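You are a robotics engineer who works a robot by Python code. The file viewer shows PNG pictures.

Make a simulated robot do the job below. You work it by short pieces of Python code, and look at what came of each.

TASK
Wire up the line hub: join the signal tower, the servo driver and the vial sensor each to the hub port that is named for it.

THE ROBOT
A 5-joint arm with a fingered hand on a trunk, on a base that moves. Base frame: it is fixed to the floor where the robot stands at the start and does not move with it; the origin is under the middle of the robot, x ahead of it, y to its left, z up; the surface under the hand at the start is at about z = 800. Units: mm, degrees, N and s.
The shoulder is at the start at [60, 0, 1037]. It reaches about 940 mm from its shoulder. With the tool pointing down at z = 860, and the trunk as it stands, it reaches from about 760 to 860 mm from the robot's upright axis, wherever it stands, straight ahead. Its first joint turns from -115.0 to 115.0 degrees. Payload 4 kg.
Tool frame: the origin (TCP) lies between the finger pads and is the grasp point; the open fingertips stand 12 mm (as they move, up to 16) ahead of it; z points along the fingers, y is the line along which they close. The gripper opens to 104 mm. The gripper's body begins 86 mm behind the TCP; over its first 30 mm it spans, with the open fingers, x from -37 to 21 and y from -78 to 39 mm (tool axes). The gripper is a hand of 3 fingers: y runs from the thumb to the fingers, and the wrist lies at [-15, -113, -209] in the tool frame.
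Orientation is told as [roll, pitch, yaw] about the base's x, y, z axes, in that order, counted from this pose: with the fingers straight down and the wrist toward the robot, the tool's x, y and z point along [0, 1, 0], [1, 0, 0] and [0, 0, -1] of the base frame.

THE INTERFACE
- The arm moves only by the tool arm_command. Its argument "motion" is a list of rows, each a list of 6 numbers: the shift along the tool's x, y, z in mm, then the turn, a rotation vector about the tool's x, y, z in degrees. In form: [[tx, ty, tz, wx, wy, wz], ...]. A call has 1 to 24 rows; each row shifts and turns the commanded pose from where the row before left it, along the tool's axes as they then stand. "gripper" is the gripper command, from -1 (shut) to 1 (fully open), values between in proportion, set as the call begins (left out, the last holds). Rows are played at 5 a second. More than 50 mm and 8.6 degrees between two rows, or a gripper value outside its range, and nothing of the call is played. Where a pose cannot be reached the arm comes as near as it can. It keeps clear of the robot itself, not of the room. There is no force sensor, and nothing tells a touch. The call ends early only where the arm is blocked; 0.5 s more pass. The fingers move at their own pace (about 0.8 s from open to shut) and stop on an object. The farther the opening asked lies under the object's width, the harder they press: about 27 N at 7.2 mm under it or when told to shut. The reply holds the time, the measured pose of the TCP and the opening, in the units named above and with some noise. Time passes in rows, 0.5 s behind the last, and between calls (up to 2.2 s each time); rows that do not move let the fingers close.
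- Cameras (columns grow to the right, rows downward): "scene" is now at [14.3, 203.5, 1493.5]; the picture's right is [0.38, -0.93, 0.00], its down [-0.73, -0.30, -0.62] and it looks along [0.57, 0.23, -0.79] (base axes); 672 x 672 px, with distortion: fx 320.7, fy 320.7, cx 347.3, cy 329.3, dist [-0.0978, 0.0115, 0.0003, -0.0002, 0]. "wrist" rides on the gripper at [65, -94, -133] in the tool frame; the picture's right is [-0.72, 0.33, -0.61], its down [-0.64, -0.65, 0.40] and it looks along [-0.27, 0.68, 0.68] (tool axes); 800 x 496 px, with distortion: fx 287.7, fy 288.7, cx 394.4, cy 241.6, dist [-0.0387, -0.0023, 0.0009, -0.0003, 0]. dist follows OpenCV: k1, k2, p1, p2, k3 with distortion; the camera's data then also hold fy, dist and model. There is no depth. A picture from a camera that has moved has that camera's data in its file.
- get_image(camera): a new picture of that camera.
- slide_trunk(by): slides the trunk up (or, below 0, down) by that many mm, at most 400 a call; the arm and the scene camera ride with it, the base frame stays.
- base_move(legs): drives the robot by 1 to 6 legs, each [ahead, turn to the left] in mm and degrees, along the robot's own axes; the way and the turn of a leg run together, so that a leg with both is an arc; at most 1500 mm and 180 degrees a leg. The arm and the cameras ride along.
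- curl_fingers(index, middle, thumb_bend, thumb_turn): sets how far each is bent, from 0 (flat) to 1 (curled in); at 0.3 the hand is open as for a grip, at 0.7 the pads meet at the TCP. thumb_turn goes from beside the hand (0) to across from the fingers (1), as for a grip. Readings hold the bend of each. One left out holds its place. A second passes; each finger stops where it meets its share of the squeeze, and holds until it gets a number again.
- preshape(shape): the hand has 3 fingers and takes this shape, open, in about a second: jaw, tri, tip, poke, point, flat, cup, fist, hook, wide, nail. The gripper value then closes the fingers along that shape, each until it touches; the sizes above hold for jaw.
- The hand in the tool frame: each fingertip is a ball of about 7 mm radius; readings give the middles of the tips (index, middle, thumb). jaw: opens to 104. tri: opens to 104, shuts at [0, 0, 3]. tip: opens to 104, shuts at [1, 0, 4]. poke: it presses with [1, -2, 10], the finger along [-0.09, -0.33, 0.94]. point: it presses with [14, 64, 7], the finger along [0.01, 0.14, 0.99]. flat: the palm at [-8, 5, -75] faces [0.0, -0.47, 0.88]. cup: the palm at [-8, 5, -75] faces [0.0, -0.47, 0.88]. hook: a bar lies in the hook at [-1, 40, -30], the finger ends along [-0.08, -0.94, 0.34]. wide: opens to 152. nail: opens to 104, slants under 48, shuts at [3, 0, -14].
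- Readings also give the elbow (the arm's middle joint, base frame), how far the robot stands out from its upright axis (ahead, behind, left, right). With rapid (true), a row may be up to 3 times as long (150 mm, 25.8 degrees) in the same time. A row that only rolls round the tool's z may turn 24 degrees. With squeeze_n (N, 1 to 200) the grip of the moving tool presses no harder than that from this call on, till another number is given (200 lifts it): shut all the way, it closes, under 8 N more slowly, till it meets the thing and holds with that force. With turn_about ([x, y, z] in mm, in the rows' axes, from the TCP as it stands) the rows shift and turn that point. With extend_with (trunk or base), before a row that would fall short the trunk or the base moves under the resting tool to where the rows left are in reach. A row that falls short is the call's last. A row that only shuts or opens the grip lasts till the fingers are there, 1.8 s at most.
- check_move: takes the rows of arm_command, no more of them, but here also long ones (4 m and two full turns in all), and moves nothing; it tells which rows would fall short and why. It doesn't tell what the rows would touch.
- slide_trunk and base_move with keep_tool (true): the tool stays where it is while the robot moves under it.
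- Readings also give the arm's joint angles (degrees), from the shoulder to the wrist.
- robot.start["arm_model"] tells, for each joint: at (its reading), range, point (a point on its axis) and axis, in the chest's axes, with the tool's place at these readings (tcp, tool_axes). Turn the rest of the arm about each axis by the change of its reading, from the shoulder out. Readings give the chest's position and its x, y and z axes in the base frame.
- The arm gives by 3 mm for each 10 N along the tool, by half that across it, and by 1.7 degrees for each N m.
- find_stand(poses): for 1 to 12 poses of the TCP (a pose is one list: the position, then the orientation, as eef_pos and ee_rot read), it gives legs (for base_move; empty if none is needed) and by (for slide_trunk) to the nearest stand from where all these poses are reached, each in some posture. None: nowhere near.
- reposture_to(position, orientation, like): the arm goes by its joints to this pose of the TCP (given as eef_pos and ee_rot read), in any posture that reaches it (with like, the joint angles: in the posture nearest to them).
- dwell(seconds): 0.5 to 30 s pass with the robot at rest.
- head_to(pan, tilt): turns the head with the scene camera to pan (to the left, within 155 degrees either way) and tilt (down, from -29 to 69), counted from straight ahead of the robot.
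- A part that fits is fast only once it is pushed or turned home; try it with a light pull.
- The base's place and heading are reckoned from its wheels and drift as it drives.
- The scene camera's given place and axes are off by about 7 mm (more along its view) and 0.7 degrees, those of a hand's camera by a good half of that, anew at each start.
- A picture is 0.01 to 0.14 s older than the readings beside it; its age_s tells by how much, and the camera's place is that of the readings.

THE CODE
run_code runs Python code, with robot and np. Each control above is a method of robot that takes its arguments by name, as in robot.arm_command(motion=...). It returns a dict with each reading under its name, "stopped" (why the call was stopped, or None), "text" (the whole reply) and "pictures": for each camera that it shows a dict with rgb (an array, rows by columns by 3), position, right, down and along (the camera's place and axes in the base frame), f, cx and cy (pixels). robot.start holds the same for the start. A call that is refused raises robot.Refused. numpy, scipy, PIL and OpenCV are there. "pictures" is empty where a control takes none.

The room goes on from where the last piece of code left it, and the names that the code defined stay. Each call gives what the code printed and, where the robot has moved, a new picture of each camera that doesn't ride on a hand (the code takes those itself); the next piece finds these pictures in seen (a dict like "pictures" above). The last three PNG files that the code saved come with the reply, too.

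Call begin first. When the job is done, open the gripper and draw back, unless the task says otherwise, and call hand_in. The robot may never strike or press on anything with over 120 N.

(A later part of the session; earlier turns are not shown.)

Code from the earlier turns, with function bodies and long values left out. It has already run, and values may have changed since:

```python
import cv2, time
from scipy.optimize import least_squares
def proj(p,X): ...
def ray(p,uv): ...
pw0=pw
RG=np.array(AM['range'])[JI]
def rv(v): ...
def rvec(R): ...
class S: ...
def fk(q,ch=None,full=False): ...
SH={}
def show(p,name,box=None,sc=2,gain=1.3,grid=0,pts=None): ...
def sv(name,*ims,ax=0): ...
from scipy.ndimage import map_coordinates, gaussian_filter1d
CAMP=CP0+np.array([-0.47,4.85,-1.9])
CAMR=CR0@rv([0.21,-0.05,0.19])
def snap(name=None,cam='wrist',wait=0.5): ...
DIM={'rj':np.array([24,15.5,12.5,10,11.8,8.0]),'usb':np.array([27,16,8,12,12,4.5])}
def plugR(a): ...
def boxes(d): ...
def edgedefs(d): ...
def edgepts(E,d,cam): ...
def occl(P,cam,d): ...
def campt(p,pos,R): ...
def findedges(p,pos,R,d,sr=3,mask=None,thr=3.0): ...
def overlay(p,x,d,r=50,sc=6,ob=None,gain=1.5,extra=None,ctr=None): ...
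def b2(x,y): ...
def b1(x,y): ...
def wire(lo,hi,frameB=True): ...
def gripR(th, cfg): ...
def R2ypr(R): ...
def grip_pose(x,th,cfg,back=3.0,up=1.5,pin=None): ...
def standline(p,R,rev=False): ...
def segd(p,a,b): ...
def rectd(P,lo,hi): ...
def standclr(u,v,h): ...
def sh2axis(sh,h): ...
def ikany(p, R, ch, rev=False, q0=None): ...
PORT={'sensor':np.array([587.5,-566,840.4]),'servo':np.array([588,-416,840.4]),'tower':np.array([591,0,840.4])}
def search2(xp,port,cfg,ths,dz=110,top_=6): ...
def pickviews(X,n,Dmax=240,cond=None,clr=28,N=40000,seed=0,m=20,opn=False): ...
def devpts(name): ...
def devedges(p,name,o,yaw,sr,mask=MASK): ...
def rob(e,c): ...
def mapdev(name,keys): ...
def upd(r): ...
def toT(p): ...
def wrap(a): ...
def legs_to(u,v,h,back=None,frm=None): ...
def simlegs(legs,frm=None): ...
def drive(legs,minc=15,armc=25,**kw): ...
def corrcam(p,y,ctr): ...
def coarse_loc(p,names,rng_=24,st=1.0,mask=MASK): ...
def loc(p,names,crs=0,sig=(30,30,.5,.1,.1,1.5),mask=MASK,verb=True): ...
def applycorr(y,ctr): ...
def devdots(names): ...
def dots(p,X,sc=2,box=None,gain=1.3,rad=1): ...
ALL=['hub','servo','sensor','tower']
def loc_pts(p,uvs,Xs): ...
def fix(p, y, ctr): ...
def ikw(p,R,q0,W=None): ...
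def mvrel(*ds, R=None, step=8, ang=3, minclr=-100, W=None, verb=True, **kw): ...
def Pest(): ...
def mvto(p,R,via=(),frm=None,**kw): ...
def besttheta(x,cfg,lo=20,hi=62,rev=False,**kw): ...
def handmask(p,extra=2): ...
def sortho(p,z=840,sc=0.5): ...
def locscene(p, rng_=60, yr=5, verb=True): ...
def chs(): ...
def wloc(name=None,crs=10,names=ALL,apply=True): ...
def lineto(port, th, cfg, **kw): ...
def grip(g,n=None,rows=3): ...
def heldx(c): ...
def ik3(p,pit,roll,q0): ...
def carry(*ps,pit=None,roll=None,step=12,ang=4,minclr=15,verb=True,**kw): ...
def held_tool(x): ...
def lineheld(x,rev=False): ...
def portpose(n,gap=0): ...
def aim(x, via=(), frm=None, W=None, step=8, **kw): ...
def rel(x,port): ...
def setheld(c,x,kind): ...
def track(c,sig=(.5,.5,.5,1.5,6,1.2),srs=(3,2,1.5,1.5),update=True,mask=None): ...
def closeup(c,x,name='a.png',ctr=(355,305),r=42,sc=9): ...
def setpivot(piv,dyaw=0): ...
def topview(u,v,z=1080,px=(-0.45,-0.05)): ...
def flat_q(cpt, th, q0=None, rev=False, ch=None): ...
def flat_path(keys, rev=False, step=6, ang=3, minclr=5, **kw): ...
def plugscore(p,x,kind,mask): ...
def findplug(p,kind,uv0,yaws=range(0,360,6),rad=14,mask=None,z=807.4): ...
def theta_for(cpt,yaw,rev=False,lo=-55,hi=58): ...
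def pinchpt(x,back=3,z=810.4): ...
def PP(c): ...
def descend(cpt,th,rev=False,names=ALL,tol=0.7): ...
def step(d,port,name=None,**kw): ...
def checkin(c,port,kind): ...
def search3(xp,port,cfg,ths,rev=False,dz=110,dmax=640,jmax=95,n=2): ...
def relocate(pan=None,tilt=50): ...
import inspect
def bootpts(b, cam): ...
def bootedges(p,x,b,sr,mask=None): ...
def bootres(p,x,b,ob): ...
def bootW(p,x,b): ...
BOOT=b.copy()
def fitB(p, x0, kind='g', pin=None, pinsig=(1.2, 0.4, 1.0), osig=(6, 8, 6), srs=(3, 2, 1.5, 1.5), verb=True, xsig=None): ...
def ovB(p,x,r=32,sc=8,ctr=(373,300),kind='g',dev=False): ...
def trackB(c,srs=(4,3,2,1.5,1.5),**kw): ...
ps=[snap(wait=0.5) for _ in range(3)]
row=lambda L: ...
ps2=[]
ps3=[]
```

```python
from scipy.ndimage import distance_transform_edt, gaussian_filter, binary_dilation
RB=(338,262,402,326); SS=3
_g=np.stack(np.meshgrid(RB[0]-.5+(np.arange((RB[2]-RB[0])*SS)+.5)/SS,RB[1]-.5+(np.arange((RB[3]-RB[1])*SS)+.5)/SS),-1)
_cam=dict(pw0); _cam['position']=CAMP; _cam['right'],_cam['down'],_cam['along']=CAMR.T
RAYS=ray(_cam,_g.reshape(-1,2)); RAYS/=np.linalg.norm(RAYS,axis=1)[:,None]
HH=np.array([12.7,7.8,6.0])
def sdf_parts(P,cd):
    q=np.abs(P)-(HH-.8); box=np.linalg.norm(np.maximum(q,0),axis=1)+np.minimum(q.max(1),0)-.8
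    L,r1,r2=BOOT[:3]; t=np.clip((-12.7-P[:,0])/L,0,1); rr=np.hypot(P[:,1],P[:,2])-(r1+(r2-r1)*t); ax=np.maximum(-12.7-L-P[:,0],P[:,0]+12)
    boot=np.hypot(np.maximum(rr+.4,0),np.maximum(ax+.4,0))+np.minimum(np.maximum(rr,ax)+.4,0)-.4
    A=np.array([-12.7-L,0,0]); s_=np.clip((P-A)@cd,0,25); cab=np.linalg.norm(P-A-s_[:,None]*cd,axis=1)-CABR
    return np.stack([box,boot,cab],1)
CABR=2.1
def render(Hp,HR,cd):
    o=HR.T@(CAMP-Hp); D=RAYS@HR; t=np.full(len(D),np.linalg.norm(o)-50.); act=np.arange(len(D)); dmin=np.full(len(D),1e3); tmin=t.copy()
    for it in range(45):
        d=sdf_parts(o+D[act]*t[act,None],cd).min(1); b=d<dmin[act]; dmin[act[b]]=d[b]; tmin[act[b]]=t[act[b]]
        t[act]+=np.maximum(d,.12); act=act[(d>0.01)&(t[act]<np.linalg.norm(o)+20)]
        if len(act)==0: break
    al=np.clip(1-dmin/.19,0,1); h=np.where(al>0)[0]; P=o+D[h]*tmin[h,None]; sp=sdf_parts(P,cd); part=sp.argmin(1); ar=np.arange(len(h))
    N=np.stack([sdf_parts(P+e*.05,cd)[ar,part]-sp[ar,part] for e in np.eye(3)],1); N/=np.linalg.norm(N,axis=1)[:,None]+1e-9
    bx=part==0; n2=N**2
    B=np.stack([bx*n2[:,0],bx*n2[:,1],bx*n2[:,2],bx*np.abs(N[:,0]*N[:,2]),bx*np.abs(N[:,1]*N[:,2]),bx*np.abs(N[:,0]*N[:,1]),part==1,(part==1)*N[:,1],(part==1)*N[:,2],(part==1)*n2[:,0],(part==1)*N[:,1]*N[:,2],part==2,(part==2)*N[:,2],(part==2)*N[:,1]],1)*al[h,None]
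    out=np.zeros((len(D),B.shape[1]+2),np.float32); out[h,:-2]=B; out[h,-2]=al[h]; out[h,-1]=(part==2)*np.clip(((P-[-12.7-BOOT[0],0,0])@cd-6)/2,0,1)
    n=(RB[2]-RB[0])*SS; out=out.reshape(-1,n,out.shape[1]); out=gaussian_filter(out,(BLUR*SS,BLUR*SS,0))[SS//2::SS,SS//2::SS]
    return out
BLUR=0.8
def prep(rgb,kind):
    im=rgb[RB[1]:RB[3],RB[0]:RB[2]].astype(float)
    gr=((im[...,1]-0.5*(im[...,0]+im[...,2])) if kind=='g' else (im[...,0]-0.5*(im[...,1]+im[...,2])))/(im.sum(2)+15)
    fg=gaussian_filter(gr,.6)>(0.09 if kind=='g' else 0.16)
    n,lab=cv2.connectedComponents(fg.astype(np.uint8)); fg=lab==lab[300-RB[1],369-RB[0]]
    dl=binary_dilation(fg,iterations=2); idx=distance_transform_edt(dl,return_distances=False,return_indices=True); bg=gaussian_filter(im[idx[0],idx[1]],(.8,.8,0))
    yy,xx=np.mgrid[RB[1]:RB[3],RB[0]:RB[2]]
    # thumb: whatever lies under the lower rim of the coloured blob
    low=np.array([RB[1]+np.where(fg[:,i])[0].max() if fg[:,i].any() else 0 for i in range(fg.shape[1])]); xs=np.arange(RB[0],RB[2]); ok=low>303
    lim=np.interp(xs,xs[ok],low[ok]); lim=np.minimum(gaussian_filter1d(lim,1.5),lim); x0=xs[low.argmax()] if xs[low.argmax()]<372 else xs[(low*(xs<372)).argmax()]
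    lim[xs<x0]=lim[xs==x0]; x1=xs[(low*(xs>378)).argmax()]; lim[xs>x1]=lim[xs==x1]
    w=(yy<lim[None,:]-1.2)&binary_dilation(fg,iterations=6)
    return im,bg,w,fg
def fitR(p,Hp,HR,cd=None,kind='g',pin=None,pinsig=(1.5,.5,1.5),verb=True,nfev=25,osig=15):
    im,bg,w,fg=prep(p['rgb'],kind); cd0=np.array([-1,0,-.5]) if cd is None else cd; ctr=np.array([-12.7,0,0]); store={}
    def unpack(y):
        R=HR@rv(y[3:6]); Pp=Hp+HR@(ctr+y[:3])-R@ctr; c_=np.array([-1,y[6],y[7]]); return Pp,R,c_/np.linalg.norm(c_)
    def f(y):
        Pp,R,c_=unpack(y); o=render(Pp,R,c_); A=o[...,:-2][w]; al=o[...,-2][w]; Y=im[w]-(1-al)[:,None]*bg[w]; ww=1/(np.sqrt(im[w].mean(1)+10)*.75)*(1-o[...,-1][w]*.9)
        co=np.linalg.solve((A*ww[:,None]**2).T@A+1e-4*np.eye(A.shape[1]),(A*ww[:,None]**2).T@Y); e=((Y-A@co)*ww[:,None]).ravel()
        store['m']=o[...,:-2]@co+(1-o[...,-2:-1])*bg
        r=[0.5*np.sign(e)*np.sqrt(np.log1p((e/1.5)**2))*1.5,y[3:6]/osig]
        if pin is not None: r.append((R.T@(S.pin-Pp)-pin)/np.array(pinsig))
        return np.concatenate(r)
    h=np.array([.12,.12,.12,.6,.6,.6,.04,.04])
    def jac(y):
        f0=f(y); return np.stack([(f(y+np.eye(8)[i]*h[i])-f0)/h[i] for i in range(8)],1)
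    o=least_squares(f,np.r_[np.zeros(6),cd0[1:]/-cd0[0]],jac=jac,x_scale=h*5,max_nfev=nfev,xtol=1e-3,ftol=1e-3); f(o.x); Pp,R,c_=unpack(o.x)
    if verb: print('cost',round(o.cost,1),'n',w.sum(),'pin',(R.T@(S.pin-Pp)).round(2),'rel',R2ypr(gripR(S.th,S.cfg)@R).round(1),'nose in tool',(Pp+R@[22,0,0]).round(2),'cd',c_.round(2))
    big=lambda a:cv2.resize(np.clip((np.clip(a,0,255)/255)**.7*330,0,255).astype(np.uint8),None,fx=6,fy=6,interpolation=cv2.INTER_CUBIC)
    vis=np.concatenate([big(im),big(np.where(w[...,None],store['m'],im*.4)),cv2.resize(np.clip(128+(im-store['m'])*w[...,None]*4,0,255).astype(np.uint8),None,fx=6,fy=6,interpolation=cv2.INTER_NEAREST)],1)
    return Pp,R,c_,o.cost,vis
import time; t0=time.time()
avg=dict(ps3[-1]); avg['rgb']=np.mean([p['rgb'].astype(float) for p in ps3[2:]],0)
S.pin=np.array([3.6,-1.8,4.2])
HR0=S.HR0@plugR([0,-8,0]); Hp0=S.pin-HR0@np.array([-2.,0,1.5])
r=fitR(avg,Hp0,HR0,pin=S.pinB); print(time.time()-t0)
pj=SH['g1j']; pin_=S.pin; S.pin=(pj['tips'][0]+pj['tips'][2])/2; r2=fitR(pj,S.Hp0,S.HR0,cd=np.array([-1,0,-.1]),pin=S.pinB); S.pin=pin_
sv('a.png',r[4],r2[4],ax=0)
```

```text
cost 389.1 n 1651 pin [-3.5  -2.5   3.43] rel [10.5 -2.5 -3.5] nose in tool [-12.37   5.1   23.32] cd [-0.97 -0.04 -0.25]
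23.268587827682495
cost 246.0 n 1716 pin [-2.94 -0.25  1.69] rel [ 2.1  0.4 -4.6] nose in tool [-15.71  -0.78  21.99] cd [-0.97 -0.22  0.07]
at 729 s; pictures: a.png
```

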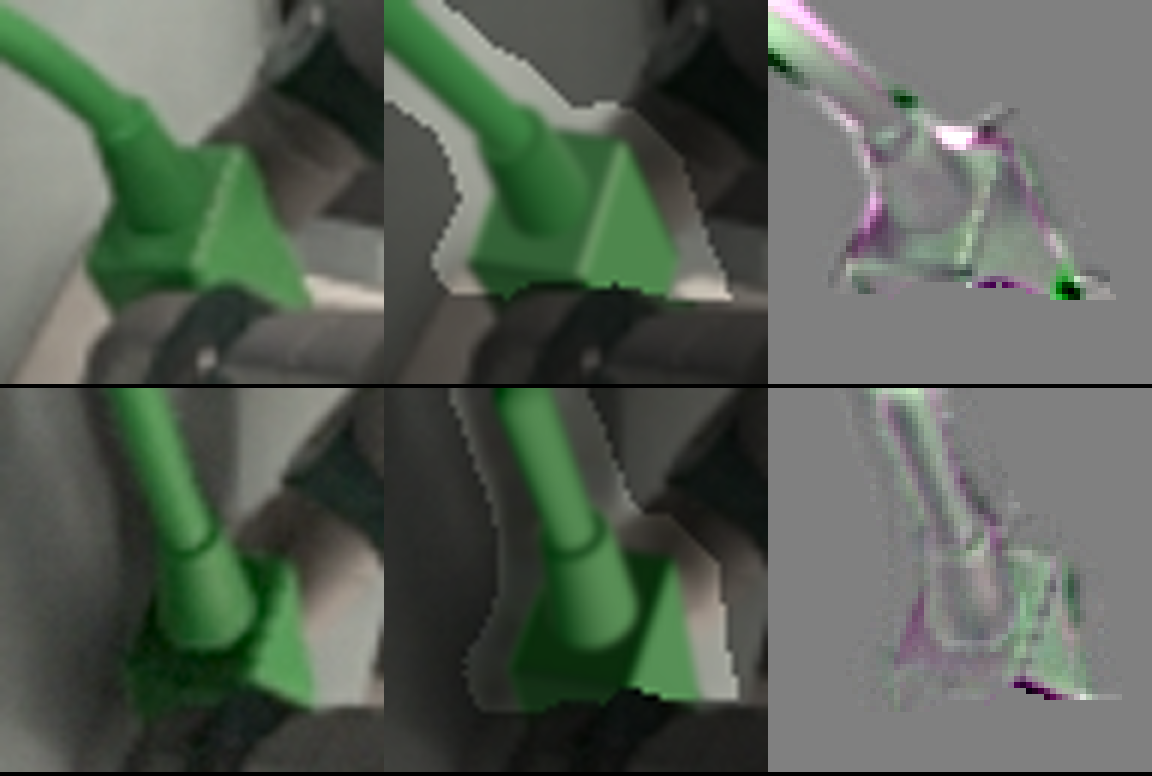

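```python
exec(inspect.getsource(render).replace("@cd-6)/2","@cd-2.5)/2")) if False else None
def render(Hp,HR,cd):
    o=HR.T@(CAMP-Hp); D=RAYS@HR; t=np.full(len(D),np.linalg.norm(o)-50.); dmin=np.full(len(D),1e3); tmin=t.copy()
    cc=np.array([-8,0,0.])-o; act=np.where(np.linalg.norm(cc-(D@cc)[:,None]*D,axis=1)<24)[0]
    for it in range(40):
        d=sdf_parts(o+D[act]*t[act,None],cd).min(1); b=d<dmin[act]; dmin[act[b]]=d[b]; tmin[act[b]]=t[act[b]]
        t[act]+=np.maximum(d,.15); act=act[(d>0.02)&(t[act]<np.linalg.norm(o)+20)]
        if len(act)==0: break
    al=np.clip(1-(dmin-.02)/.17,0,1); h=np.where(al>0)[0]; P=o+D[h]*tmin[h,None]; sp=sdf_parts(P,cd); part=sp.argmin(1); ar=np.arange(len(h))
    N=np.stack([sdf_parts(P+e*.05,cd)[ar,part]-sp[ar,part] for e in np.eye(3)],1); N/=np.linalg.norm(N,axis=1)[:,None]+1e-9
    bx=part==0; n2=N**2
    B=np.stack([bx*n2[:,0],bx*n2[:,1],bx*n2[:,2],bx*np.abs(N[:,0]*N[:,2]),bx*np.abs(N[:,1]*N[:,2]),bx*np.abs(N[:,0]*N[:,1]),bx*n2[:,0]*P[:,2]/6,bx*n2[:,0]*P[:,1]/8,part==1,(part==1)*N[:,1],(part==1)*N[:,2],(part==1)*n2[:,0],(part==1)*N[:,1]*N[:,2],part==2,(part==2)*N[:,2],(part==2)*N[:,1]],1)*al[h,None]
    out=np.zeros((len(D),B.shape[1]+2),np.float32); out[h,:-2]=B; out[h,-2]=al[h]
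    n=(RB[2]-RB[0])*SS; out=out.reshape(-1,n,out.shape[1]); out=np.concatenate([cv2.GaussianBlur(np.ascontiguousarray(out[...,i:i+4]),(0,0),BLUR*SS).reshape(out.shape[0],n,-1) for i in range(0,out.shape[2],4)],2)[SS//2::SS,SS//2::SS]
    return out
_prep=prep
def prep(rgb,kind):
    im,bg,w,fg=_prep(rgb,kind); yy,xx=np.mgrid[RB[1]:RB[3],RB[0]:RB[2]]
    return im,bg,w&(np.hypot(xx-S.rc[0],yy-S.rc[1])<S.rc[2]),fg
S.rc=(371,302,29)
res=[]
for ypr in ([0,-12,0],[0,-12,-12],[-4,-6,-10],[4,-18,-6]):
    HR0=gripR(S.th,S.cfg).T@plugR(ypr); 
    # start with the rear face where the picture has it
    d=ray(_cam,[368,298])[0]; rear=CAMP+d*(np.linalg.norm(S.pin-CAMP)-9.5); Hp0=rear+HR0@[12.7,0,0]
    t0=time.time(); r=fitR(avg,Hp0,HR0,cd=np.array([-1,0,-.4]),pin=S.pinB,nfev=15,osig=40); res.append(r); print(time.time()-t0)
res.sort(key=lambda r:r[3]); sv('a.png',res[0][4],res[1][4],ax=0)
```

```text
cost 328.7 n 1291 pin [-4.31 -2.47  3.53] rel [10.7 -1.9 -2.4] nose in tool [-12.68   5.39  24.05] cd [-0.97 -0.2   0.1 ]
23.34012722969055
cost 344.0 n 1291 pin [-2.06 -1.37  2.39] rel [10.5 -1.7 -5.2] nose in tool [-11.9    3.74  21.96] cd [-0.92 -0.32  0.24]
25.350049018859863
cost 541.9 n 1291 pin [-1.61 -1.03  2.55] rel [ 8.6  2.6 -2.6] nose in tool [-10.3    2.62  22.97] cd [-0.89 -0.42  0.18]
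26.421860456466675
cost 357.9 n 1291 pin [-3.36 -2.04  3.  ] rel [11.8 -1.1 -2.7] nose in tool [-12.03   5.26  23.23] cd [-0.93 -0.27  0.23]
23.006568670272827
at 729 s; pictures: a.png
```

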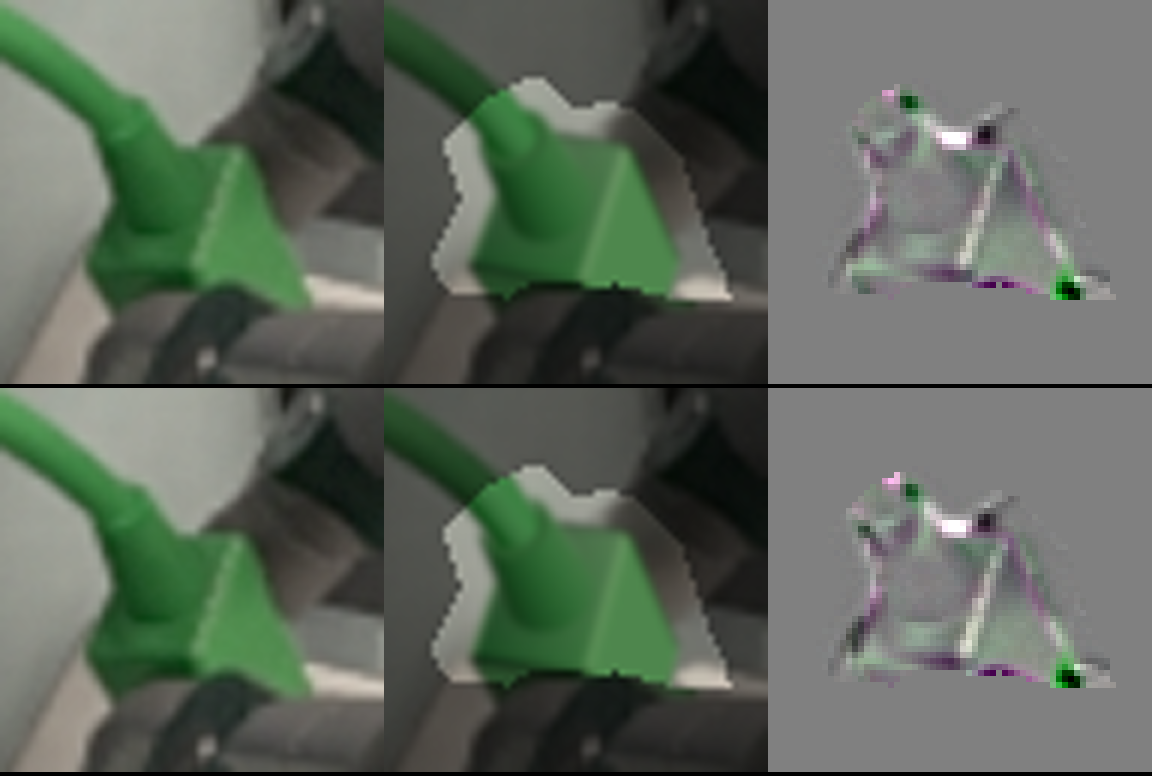

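```python
def zoomgrid(rgb,box=(345,268,400,325),sc=14,lin=False,pts=None):
    im=rgb[box[1]:box[3],box[0]:box[2]].astype(float)
    a=cv2.resize(np.clip((im/255)**0.75*420,0,255).astype(np.uint8),None,fx=sc,fy=sc,interpolation=cv2.INTER_CUBIC); a=np.ascontiguousarray(a)
    X=lambda x:int((x-box[0]+.5)*sc); Y=lambda y:int((y-box[1]+.5)*sc)
    for xx in range(-(-box[0]//5)*5,box[2],5):
        cv2.putText(a,str(xx),(X(xx)-10,12),0,.4,(255,255,0),1)
        for yy in range(-(-box[1]//5)*5,box[3],5): cv2.circle(a,(X(xx),Y(yy)),1,(255,255,0),-1)
    for yy in range(-(-box[1]//5)*5,box[3],5): cv2.putText(a,str(yy),(2,Y(yy)+4),0,.4,(255,255,0),1)
    if pts is not None:
        for x,y in pts: cv2.circle(a,(X(x),Y(y)),1,(255,0,255),-1)
    return a
def modelpts(Hp,HR,kind='g'):
    cam=HR.T@(CAMP-Hp); d=DIM[kind]; E=edgedefs(d); P,T,vis,sil,gl=edgepts(E,d,cam); vis&=~occl(P,cam,d)
    return proj(_cam,Hp+np.r_[P[vis],bootpts(BOOT,cam)[0]]@HR.T)
pk=SH['g1k']
sv('a.png',zoomgrid(avg['rgb']),zoomgrid(pk['rgb']),ax=1)
print([np.abs(ps3[i]['rgb'][270:320,345:400].astype(float)-ps3[4]['rgb'][270:320,345:400]).mean().round(1) for i in range(5)])
```

```text
[np.float64(3.4), np.float64(7.7), np.float64(4.8), np.float64(2.9), np.float64(0.0)]
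at 729 s; pictures: a.png
```

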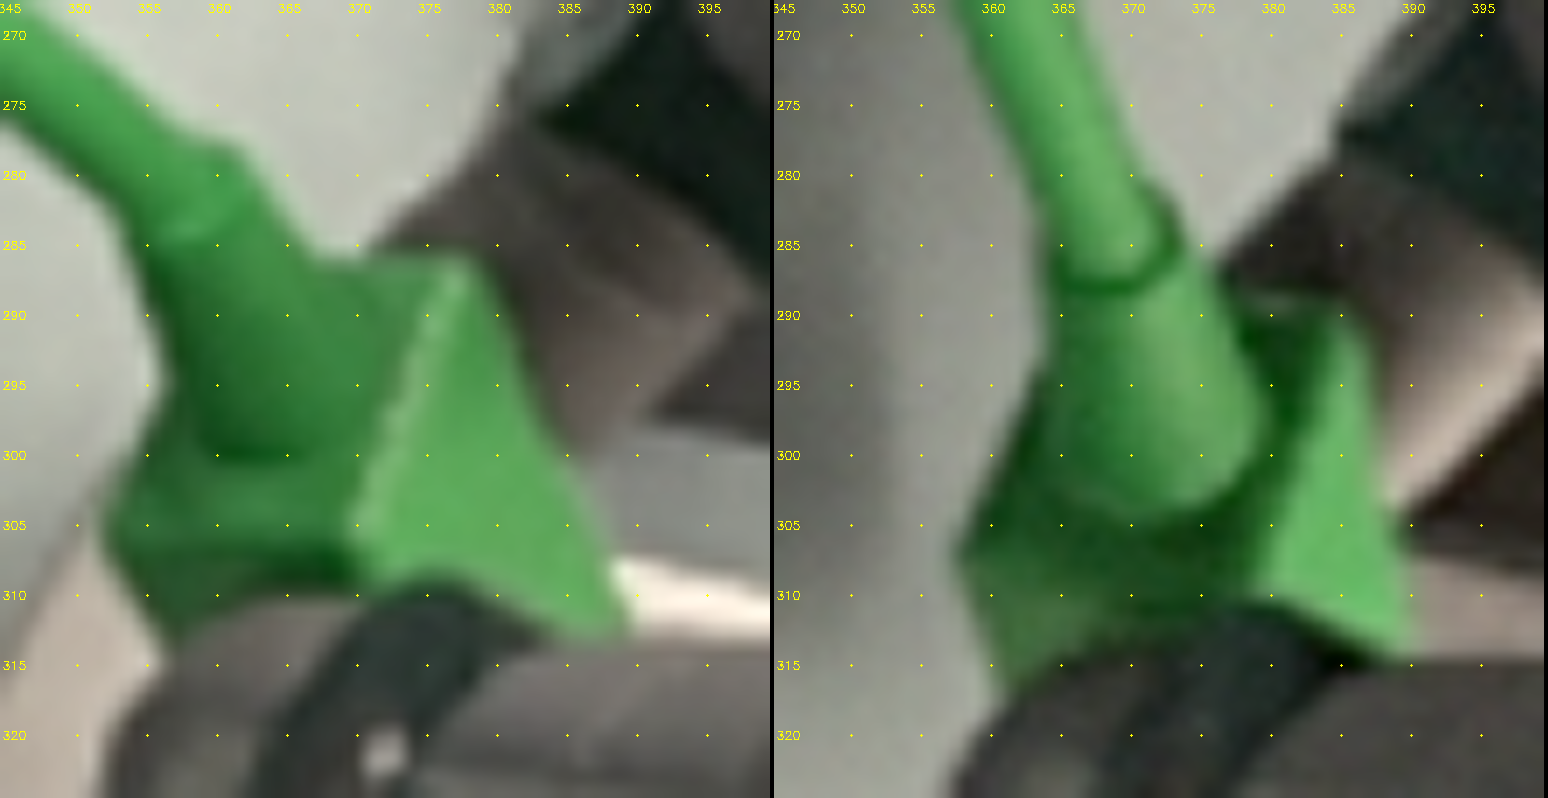

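```python
def pnp(pts,lines,pin=None):
    R0=gripR(S.th,S.cfg).T
    def un(y): R=R0@plugR(y[3:6]); return y[:3],R
    def f(y):
        Pp,R=un(y); o=[(proj(_cam,Pp+R@np.array(X,float))[0]-uv)/.4 for X,uv in pts]
        for (A,B),uv in lines:
            a,b=proj(_cam,Pp+np.array([A,B],float)@R.T); t=(b-a)/np.linalg.norm(b-a); o.append([np.cross(np.r_[t,0],np.r_[uv-a,0])[2]/.4])
        if pin is not None: o.append((R.T@(S.pin-Pp)-pin)/[2,.5,2])
        return np.concatenate(o)
    o=least_squares(f,np.r_[S.Hp0,0,0,0]); Pp,R=un(o.x); print('res',(o.fun*.4).round(1),'pin',(R.T@(S.pin-Pp)).round(2),'rel',o.x[3:].round(1),'nose',(Pp+R@[22,0,0]).round(2)); return Pp,R
hx,hy,hz=12.5,7.6,5.8
Pp,R=pnp([((-hx,-hy,hz),(370.2,306.3)),((-hx,hy,hz),(377.8,285.8)),((-hx,-hy,-hz),(351.3,305.8)),((-25.1,0,0),(357.9,280.8))],
  [(((-hx,hy,hz),(hx,hy,hz)),(389.6,312.5)),(((-hx,-hy,-hz),(hx,-hy,-hz)),(356.3,314.5)),(((-hx,hy,-hz),(-hx,hy,hz)),(368,285.9))],pin=S.pinB)
pin_=S.pin; S.pin=(pk['tips'][0]+pk['tips'][2])/2
Pk,Rk=pnp([((-hx,-hy,hz),(378.3,311.5)),((-hx,hy,hz),(386,288.6)),((-hx,-hy,-hz),(357.2,307.3)),((-25.1,0,0),(368.3,284.2))],
  [(((-hx,hy,hz),(hx,hy,hz)),(390.2,314)),(((-hx,-hy,-hz),(hx,-hy,-hz)),(361.2,316.5))],pin=S.pinB); S.pin=pin_
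sv('a.png',zoomgrid(avg['rgb'],pts=modelpts(Pp,R)),zoomgrid(pk['rgb'],pts=modelpts(Pk,Rk)),ax=1)
```

```text
res [ 0.   0.3  0.2 -0.   0.2  0.2 -0.2 -0.4 -0.1 -0.1  0.1 -0.  -0.2 -0.1] pin [-2.7   0.04  1.57] rel [ -1.  -11.1  -5.5] nose [-16.16  -2.44  19.09]
res [-0.5 -0.2 -0.3 -0.   0.6  0.1  0.3  0.1  0.2 -0.3  0.4  0.  -0.1] pin [-0.71  0.35  1.36] rel [ 3.   0.9 -3.6] nose [-14.25  -1.03  20.29]
at 729 s; pictures: a.png
```

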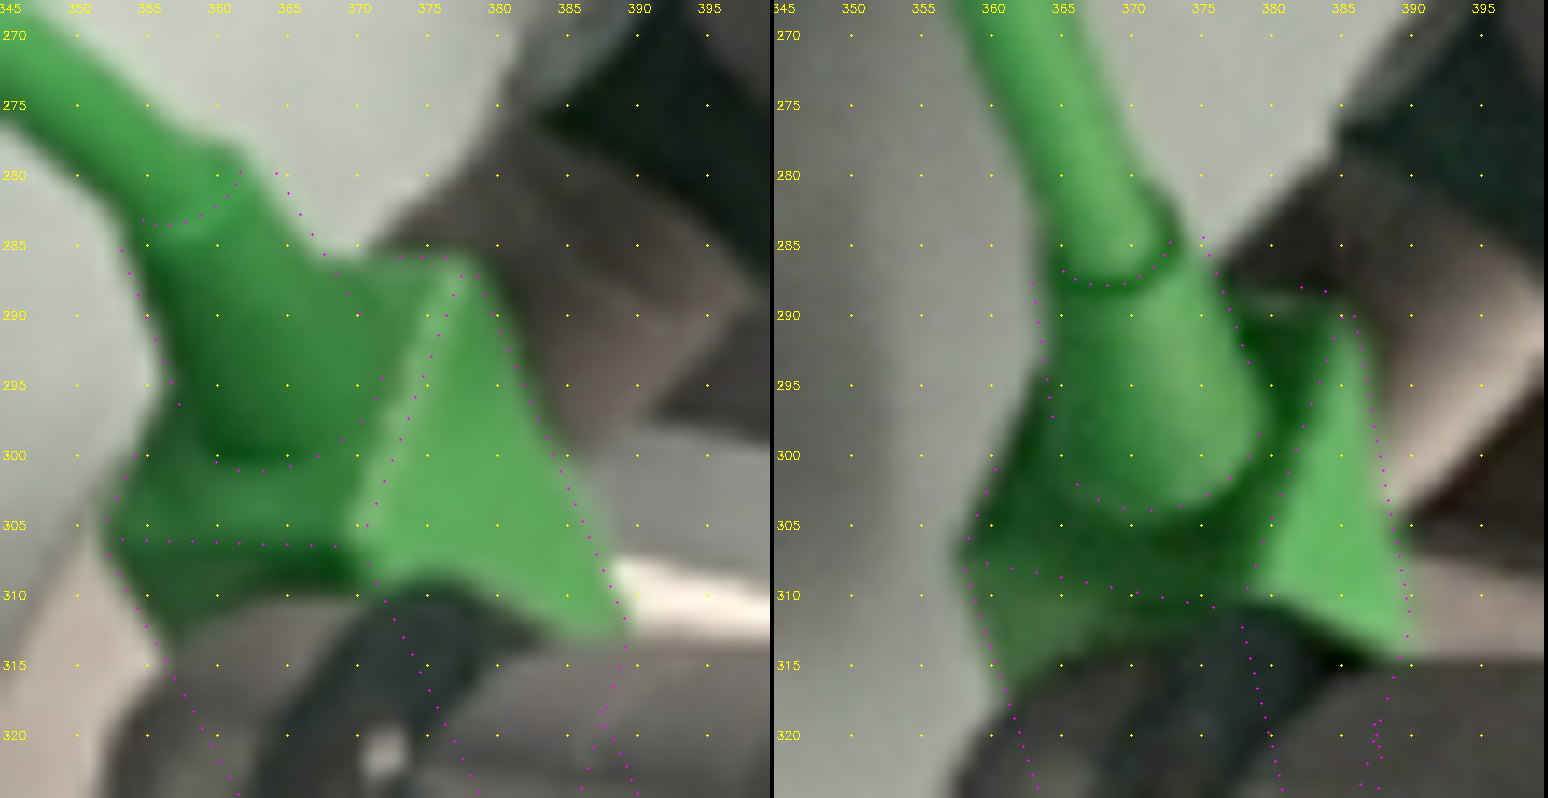

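```python
S.Hp,S.HR=Pp.copy(),R.copy(); print(lineheld(portpose('hSENSOR',5)))
def misfit(x):
    P,Rr=Pest(); p0,Rm=fk(S.q); tipH=S.Hp+S.HR@[20.7,0,0]; tipW=np.array(x[:3])+plugR(x[3:6])@[20.7,0,0]; Rw=plugR(x[3:6])
    def f(q): pp,RR=fk(q); return np.r_[(pp+RR@tipH-tipW)*10,rvec(RR@S.HR@Rw.T)]
    o=least_squares(f,S.q,bounds=(RG[:,0],RG[:,1])); return o.fun[3:].round(1),o.x.round(1)
print(misfit(portpose('hSENSOR',5)))
# edge tracker with a bright ring
S.ring=-1
def bootedges(p,x,b,sr,mask=None):
    R=plugR(x[3:6]); cam=campt(p,x[:3],R); P,T,K=bootpts(b,cam)
    uv=proj(p,x[:3]+P@R.T); t=proj(p,x[:3]+(P+T*.3)@R.T)-uv; t/=np.linalg.norm(t,axis=1)[:,None]; nn=np.c_[-t[:,1],t[:,0]]
    if '_f' not in p: p['_f']=np.sqrt(p['rgb'].astype(float)+8)*20
    s_=np.arange(-sr-1,sr+1.01,0.1); Q=uv[:,None,None]+s_[None,:,None,None]*nn[:,None,None]+np.array([-.7,0,.7])[None,None,:,None]*t[:,None,None]
    g=np.stack([map_coordinates(p['_f'][...,c],[Q[...,1],Q[...,0]],order=1,mode='nearest').mean(2) for c in range(3)],-1)
    dg=np.linalg.norm(gaussian_filter1d(g,4,axis=1,order=1,mode='nearest'),axis=2)*10
    ln=S.ring*gaussian_filter1d(g.sum(2),7,axis=1,order=2,mode='nearest')*100/1.5
    dg=np.where((K==2)[:,None],ln,dg); ar=np.arange(len(K))
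    i=10+np.argmax((dg*np.exp(-0.5*(s_/(sr*.8))**2))[:,10:-10],axis=1)
    for _ in range(5): i=np.clip(i+(dg[ar,i+1]>dg[ar,i]).astype(int)-(dg[ar,i-1]>dg[ar,i]).astype(int),2,len(s_)-3)
    ok=(dg[ar,i]>4)&(np.abs(s_[i])<sr-.1)
    if mask is not None: ii=uv.round().astype(int); ok&=mask[ii[:,1],ii[:,0]]==0
    return ok,uv+s_[i][:,None]*nn,nn,np.clip(dg[ar,i]/15,.2,1)
BOOT=np.array([12.4,4.2,2.95,2.45])
for p in ps3:
    p['P']=p['tp']; p['Rt']=p['tR']; x=fitB(p,heldx(p),pin=S.pinB,srs=(2.5,2,1.5,1.5))
sv('a.png',zoomgrid(p['rgb'],pts=modelpts(p['Rt'].T@(x[:3]-p['P']),p['Rt'].T@plugR(x[3:6]))))
```

```text
(np.float64(156.54669489719444), np.float64(618.2648887811902), array([  84.117, -771.116]), np.float64(-75.3136674963963))
(array([-3.4, -3.7, -6.2]), array([-65.5,  84.7,  31.6,  11.2, -49.8]))
x [ 543.76 -138.    839.48    1.78  -10.73   -5.88] sd [0.45 0.35 0.26 1.05 1.01 0.99] n 52 24 rms 0.66 pin [-2.88  0.08  0.55] rel [ -0.6 -10.8  -6. ] nose in tool [-16.81  -2.19  18.44]
x [ 543.89 -138.09  839.5     0.87  -11.53   -5.51] sd [0.45 0.35 0.26 1.11 1.03 1.04] n 52 22 rms 0.69 pin [-2.95  0.05  0.58] rel [ -1.5 -11.6  -5.6] nose in tool [-17.04  -2.54  18.22]
x [ 543.59 -137.93  839.34    2.77  -10.32   -5.56] sd [0.48 0.33 0.22 0.68 0.65 1.06] n 45 28 rms 0.69 pin [-2.64 -0.03  0.62] rel [  0.4 -10.4  -5.7] nose in tool [-16.46  -1.66  18.52]
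x [ 543.65 -138.01  839.35    2.19  -10.63   -5.6 ] sd [0.46 0.33 0.22 0.6  0.62 1.06] n 39 29 rms 0.7 pin [-2.75  0.09  0.65] rel [ -0.2 -10.7  -5.7] nose in tool [-16.62  -2.03  18.49]
x [ 543.67 -138.02  839.26    2.34  -10.41   -5.07] sd [0.47 0.34 0.23 0.63 0.68 1.11] n 40 27 rms 0.75 pin [-2.7   0.03  0.72] rel [ -0.  -10.5  -5.2] nose in tool [-16.48  -1.91  18.6 ]
at 729 s; pictures: a.png
```

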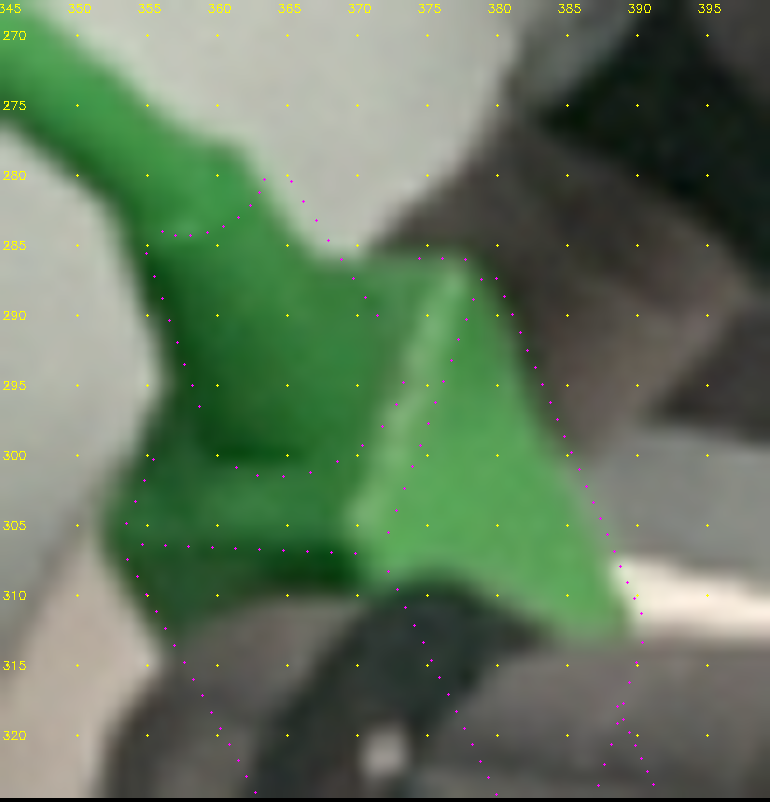

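```python
def camPR(p):
    C=np.c_[p['right'],p['down'],p['along']]; p['Rt']=C@CAMR.T; p['P']=p['position']-p['Rt']@CAMP; return p
def trackB(c,srs=(3,2,1.5,1.5),**kw):
    camPR(c); S.pin=0.7*S.pin+0.3*(c['tips'][0]+c['tips'][2])/2
    x=fitB(c,heldx(c),S.kind,pin=S.pinB,srs=srs,**kw); S.Hp=c['Rt'].T@(x[:3]-c['P']); S.HR=c['Rt'].T@plugR(x[3:6]); return x
def zg(c,extra=None): 
    pts=modelpts(S.Hp,S.HR,S.kind)
    return zoomgrid(c['rgb'],box=(343,268,403,345),sc=9,pts=pts if extra is None else np.r_[pts,proj(c,extra)])
mvrel([-22,6,14],step=5)
drive([[22,0]],armc=5)
c=wloc('g1q',crs=4); x=trackB(c); rel(x,'hSENSOR'); print(misfit(portpose('hSENSOR',5)))
sv('a.png',zg(c,devdots(ALL)))
```

```text
mv [-22.   6.  14.] rot err [0.4 0.5 0.9] clr (np.float64(15.5), 'vials', 13) p [ 516.981 -130.604  860.1  ] gap 7.3
legs [[22.0, 0.0]] base clr 30 arm clr (np.float64(26.9), 'vials', 13)
stopped None base [ -44.226 -732.66   -17.693] want [ -44.146 -730.284  -17.693]
loc [ 1.2    1.255  0.49   0.064 -0.022 -0.281] sd [0.24 0.09 0.11 0.05 0.09 0.11] n [113, 0, 0, 40] rms 0.42
base now [ -46.479 -728.308  -17.974]
x [ 543.66 -138.    852.98    1.13  -13.31   -5.11] sd [0.45 0.36 0.27 1.15 1.14 1.17] n 45 25 rms 0.67 pin [-2.62  0.21  1.53] rel [ -1.9 -13.8  -5.5] nose in tool [-16.67  -2.95  18.02]
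nose(8mm) to port [-25.83  -3.65  17.5 ] ypr [  0.8 -13.3  -5.1]
(array([-3.9, -4.5, -7. ]), array([-66.9,  82.4,  35.6,  10.9, -48.2]))
at 735 s; pictures: scene, a.png
```

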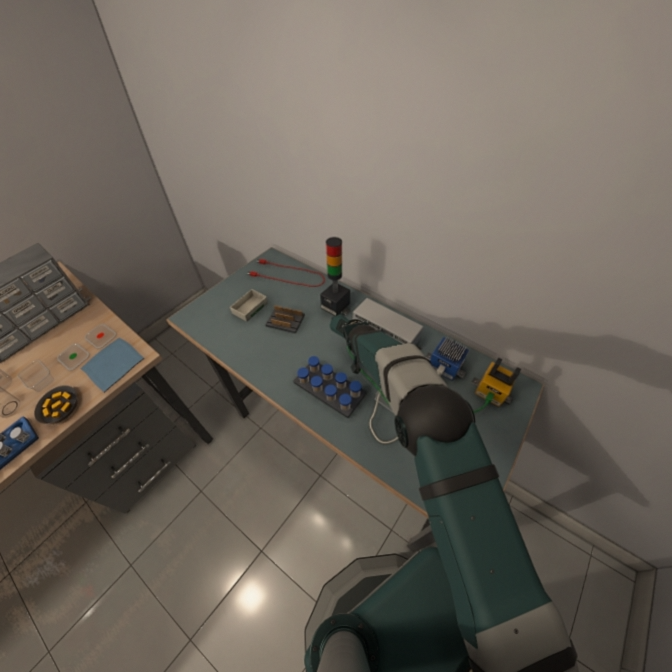

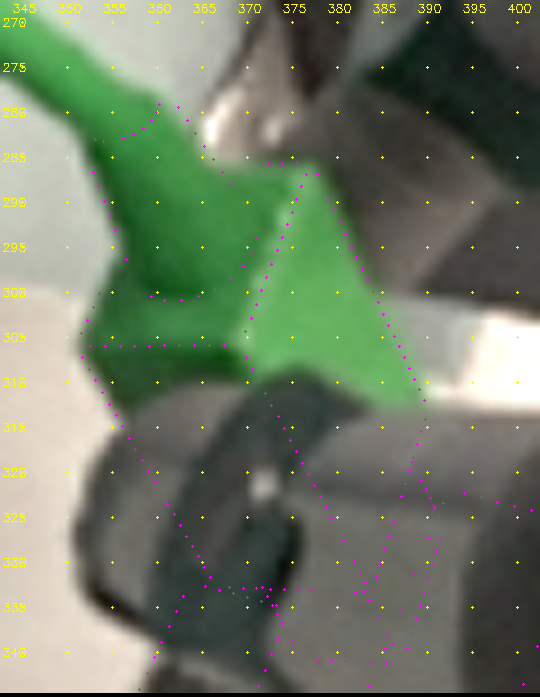

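```python
def relB(x,port):
    R=rv([0,0,.36]); Rp=plugR(x[3:6]); t=R.T@(x[:3]+Rp@[12.7+11.3,0,0]-PORT[port]); b=R.T@(x[:3]+Rp@[12.7,0,0]-PORT[port]); print('  tip',t.round(2),'body front',b.round(2),'ypr',(x[3:6]-[.36,0,0]).round(1)); return t
xt=portpose('hSENSOR',19); xt[2]-=0.5
aim(xt,frm=c,step=3,W=np.diag([1.3,0.6,1.2]),minclr=8)
c=wloc('g1r',crs=3); x=trackB(c); relB(x,'hSENSOR')
c2=wloc('g1s',crs=2); x=trackB(c2); relB(x,'hSENSOR')
sv('a.png',zg(c2,devdots(ALL))); show(c2,'b.png',sc=1.6,pts=proj(c2,devdots(ALL))[::6])
```

```text
aim misfit (roll,pitch,yaw) [-2.6 -5.8 -5.1] q [-67.7  77.3  49.2  -2.  -51.9]
mv [ 15.131   5.287 -16.446] rot err [ 0. -0.  0.] clr (np.float64(12.7), 'vials', 13) p [ 554.764 -130.246  844.7  ] gap 8.2
loc [-0.269 -0.283 -0.433  0.047 -0.015  0.073] sd [0.24 0.07 0.09 0.05 0.1  0.12] n [99, 0, 0, 48] rms 0.49
base now [ -46.07  -729.413  -17.902]
x [ 560.18 -133.47  838.43   -6.46  -19.84   -0.09] sd [0.46 0.34 0.3  1.42 1.3  1.64] n 41 23 rms 0.78 pin [-4.05  0.34  1.36] rel [ -3.9 -24.1  -4. ] nose in tool [-21.11  -4.04  14.33]
  tip [-7.01 -2.18  6.33] body front [-17.56  -0.92   2.49] ypr [ -6.8 -19.8  -0.1]
loc [ 0.01  -0.015 -0.421  0.043 -0.015 -0.016] sd [0.23 0.07 0.09 0.05 0.1  0.12] n [99, 0, 0, 47] rms 0.48
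base now [ -46.231 -729.256  -17.918]
x [ 559.85 -133.34  837.64   -3.14  -11.39    1.64] sd [0.52 0.31 0.23 0.83 0.73 1.38] n 44 31 rms 0.66 pin [-3.36  0.28  1.82] rel [ -1.1 -15.4  -2.3] nose in tool [-18.99  -3.01  17.74]
  tip [-6.28 -0.8   2.14] body front [-17.33  -0.13  -0.09] ypr [ -3.5 -11.4   1.6]
at 743 s; pictures: scene, a.png, b.png
```

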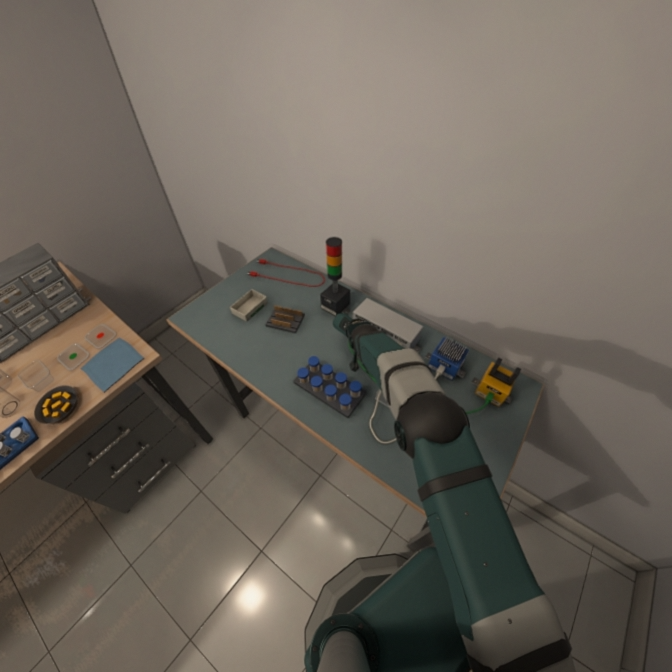

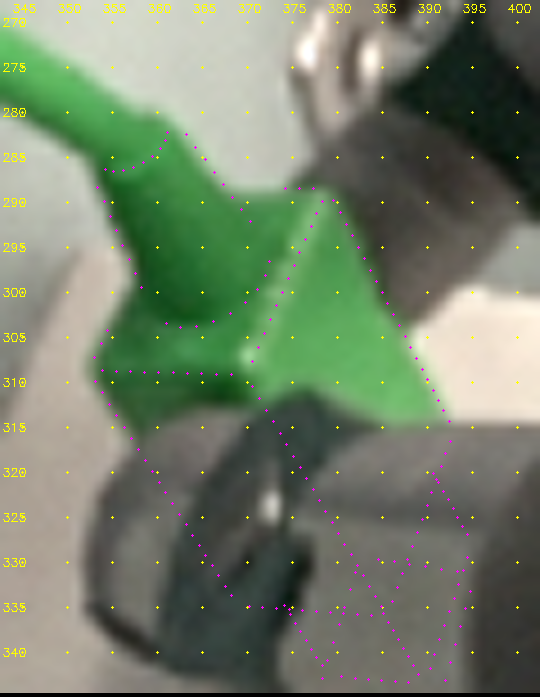

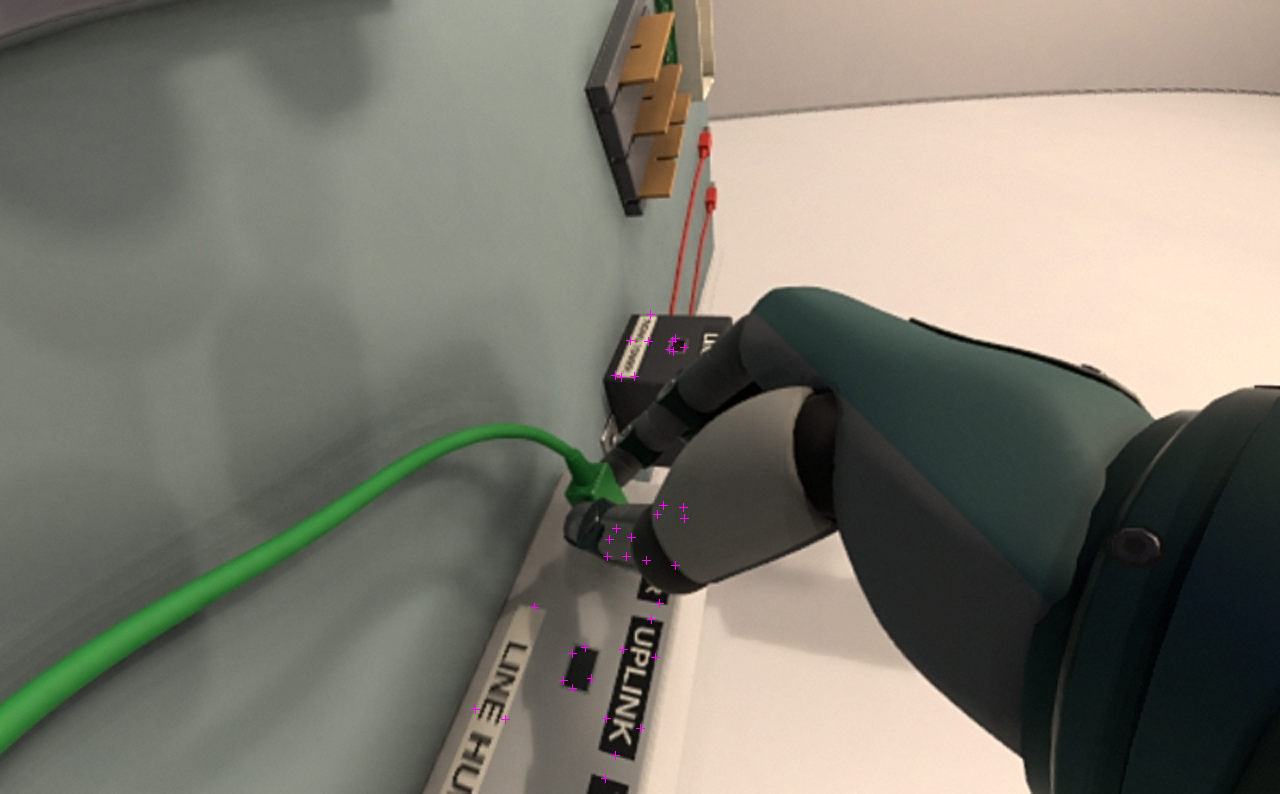

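```python
def feat(rgb,kind):
    im=rgb.astype(np.float32); gr=((im[...,1]-0.5*(im[...,0]+im[...,2])) if kind=='g' else (im[...,0]-0.5*(im[...,1]+im[...,2])))
    return np.dstack([np.clip(gr/(im.sum(2)+15),0,.2)*300,np.clip(gr,0,200)]).astype(np.float32)
def trackB(c,srs=(3,2,1.5,1.5),**kw):
    camPR(c); S.pin=0.5*S.pin+0.5*(c['tips'][0]+c['tips'][2])/2
    if getattr(S,'prevB',None) is not None:
        u0=proj(_cam,S.Hp+S.HR@[-12.7,0,0])[0].round().astype(int); T=feat(S.prevB[u0[1]-16:u0[1]+14,u0[0]-16:u0[0]+22],S.kind); I=feat(c['rgb'][u0[1]-24:u0[1]+22,u0[0]-24:u0[0]+30],S.kind)
        sc=cv2.matchTemplate(I,T,cv2.TM_SQDIFF); j,i=np.unravel_index(sc.argmin(),sc.shape); d=np.array([i-8,j-8.]); S.Hp=S.Hp+CAMR[:,:2]@d*170/288
    x=heldx(c)
    for it in range(2): x=fitB(c,x,S.kind,pin=S.pinB,srs=srs if it==0 else (2,1.5),verb=(it==1 and kw.get('verb',True)))
    S.Hp=c['Rt'].T@(x[:3]-c['P']); S.HR=c['Rt'].T@plugR(x[3:6]); S.prevB=c['rgb']; return x
S.prevB=c2['rgb']
def stepB(d,port,name=None,n=1,**kw):
    if np.any(d): mvrel(rv([0,0,.36])@np.array(d,float),step=kw.pop('step',1.5),verb=False,**kw)
    for k in range(n):
        p=snap(); c,y,ctr=loc(p,ALL,verb=False,sig=(3,3,.5,.1,.1,.3)); S.c=c
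        print('TCP',(camPR(c)['P']-PORT[port]).round(2),'tips',c['tips'][[0,2]].tolist(),S.r['finger_gap'])
        x=trackB(c); t=relB(x,port)
    if name: SH[name]=c
    return c,x,t
c,x,t=stepB([1.5,0.6,-2.0],'hSENSOR','g1t',n=3); sv('a.png',zg(c,devdots(ALL)))
```

```text
TCP [-32.56   4.33   0.94] tips [[1.1, 10.1, 3.9], [-0.1, -14.9, 3.1]] 8.2
x [ 562.09 -131.76  836.68    1.    -12.84   -1.76] sd [0.49 0.33 0.23 0.71 0.66 1.27] n 43 28 rms 0.62 pin [-3.51  0.27  1.49] rel [  3.2 -16.5  -6.1] nose in tool [-20.44  -1.32  16.91]
  tip [-4.1   2.46  1.77] body front [-15.12   2.34  -0.74] ypr [  0.6 -12.8  -1.8]
TCP [-32.47   4.39   0.92] tips [[1.1, 10.1, 3.9], [1.6, -15.3, 3.4]] 7.9
x [ 560.15 -131.84  835.89   -0.31  -10.06   -3.53] sd [0.57 0.32 0.24 0.96 0.84 1.36] n 47 31 rms 0.73 pin [-1.44  0.12  1.74] rel [  1.7 -13.8  -7.7] nose in tool [-17.92  -2.1   17.08]
  tip [-5.82  1.86 -0.17] body front [-16.94   1.99  -2.14] ypr [ -0.7 -10.1  -3.5]
TCP [-32.57   4.33   0.94] tips [[1.1, 10.1, 3.9], [1.1, -15.4, 2.7]] 8.1
x [ 560.35 -131.98  836.23   -1.28  -10.79   -2.19] sd [0.53 0.32 0.23 0.9  0.76 1.34] n 43 31 rms 0.69 pin [-1.75  0.08  1.7 ] rel [  0.7 -14.6  -6.3] nose in tool [-18.53  -2.52  16.77]
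  tip [-5.68  1.32  0.48] body front [-16.78   1.64  -1.63] ypr [ -1.6 -10.8  -2.2]
at 751 s; pictures: scene, a.png
```

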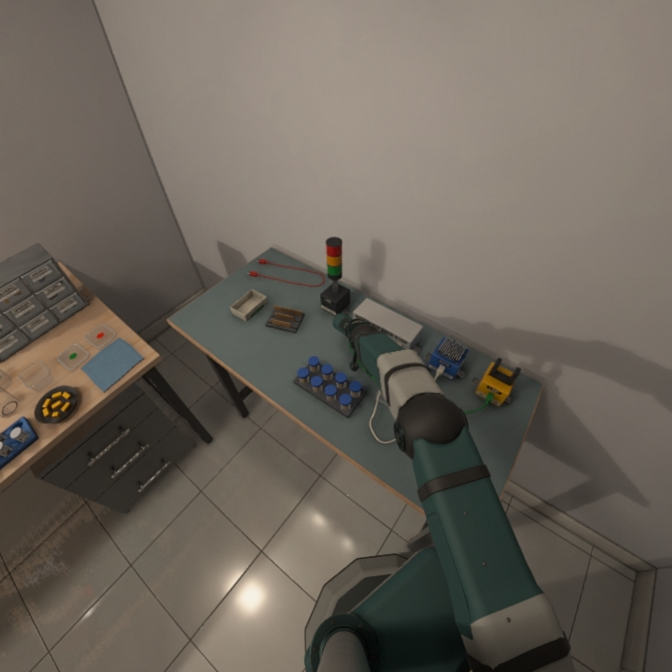

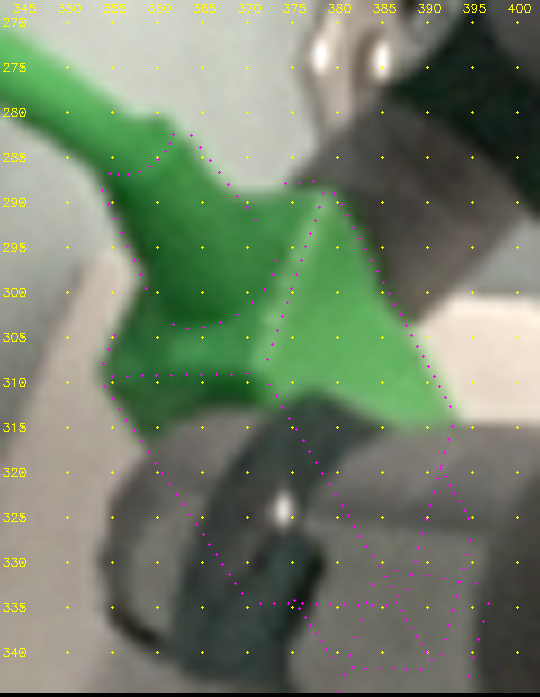

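```python
S.pinB=np.array([-2.5,0.0,1.7])
c,x,t=stepB([3,-1.7,-0.6],'hSENSOR','g1u',n=3); sv('a.png',zg(c,devdots(ALL)))
```

```text
TCP [-29.37   2.35   0.06] tips [[1.1, 10.1, 3.9], [0.2, -15.2, 2.8]] 8.0
x [ 564.5  -133.76  835.51   -0.37  -12.26   -2.78] sd [0.54 0.33 0.25 1.08 1.   1.3 ] n 48 26 rms 0.68 pin [-2.44 -0.15  1.98] rel [  1.9 -16.   -6.9] nose in tool [-19.58  -1.85  16.82]
  tip [-1.66 -0.11  0.36] body front [-12.7    0.03  -2.04] ypr [ -0.7 -12.3  -2.8]
TCP [-29.37   2.37   0.07] tips [[1.1, 10.1, 3.9], [0.2, -15.2, 2.8]] 8.0
x [ 564.63 -133.72  835.69   -0.73  -12.38   -2.12] sd [0.53 0.32 0.23 0.82 0.74 1.4 ] n 50 29 rms 0.7 pin [-2.48 -0.18  1.95] rel [  1.5 -16.1  -6.2] nose in tool [-19.81  -1.94  16.73]
  tip [-1.54 -0.22  0.59] body front [-12.58  -0.01  -1.84] ypr [ -1.1 -12.4  -2.1]
TCP [-29.36   2.37   0.08] tips [[1.1, 10.1, 3.9], [-0.4, -14.1, 2.9]] 8.4
x [ 564.66 -133.47  835.58   -0.53  -12.22   -1.86] sd [0.54 0.32 0.24 0.94 0.88 1.41] n 43 30 rms 0.68 pin [-2.27 -0.15  2.17] rel [  1.7 -16.   -6. ] nose in tool [-19.7   -1.64  16.89]
  tip [-1.49  0.11  0.41] body front [-12.54   0.28  -1.98] ypr [ -0.9 -12.2  -1.9]
at 760 s; pictures: scene, a.png
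```

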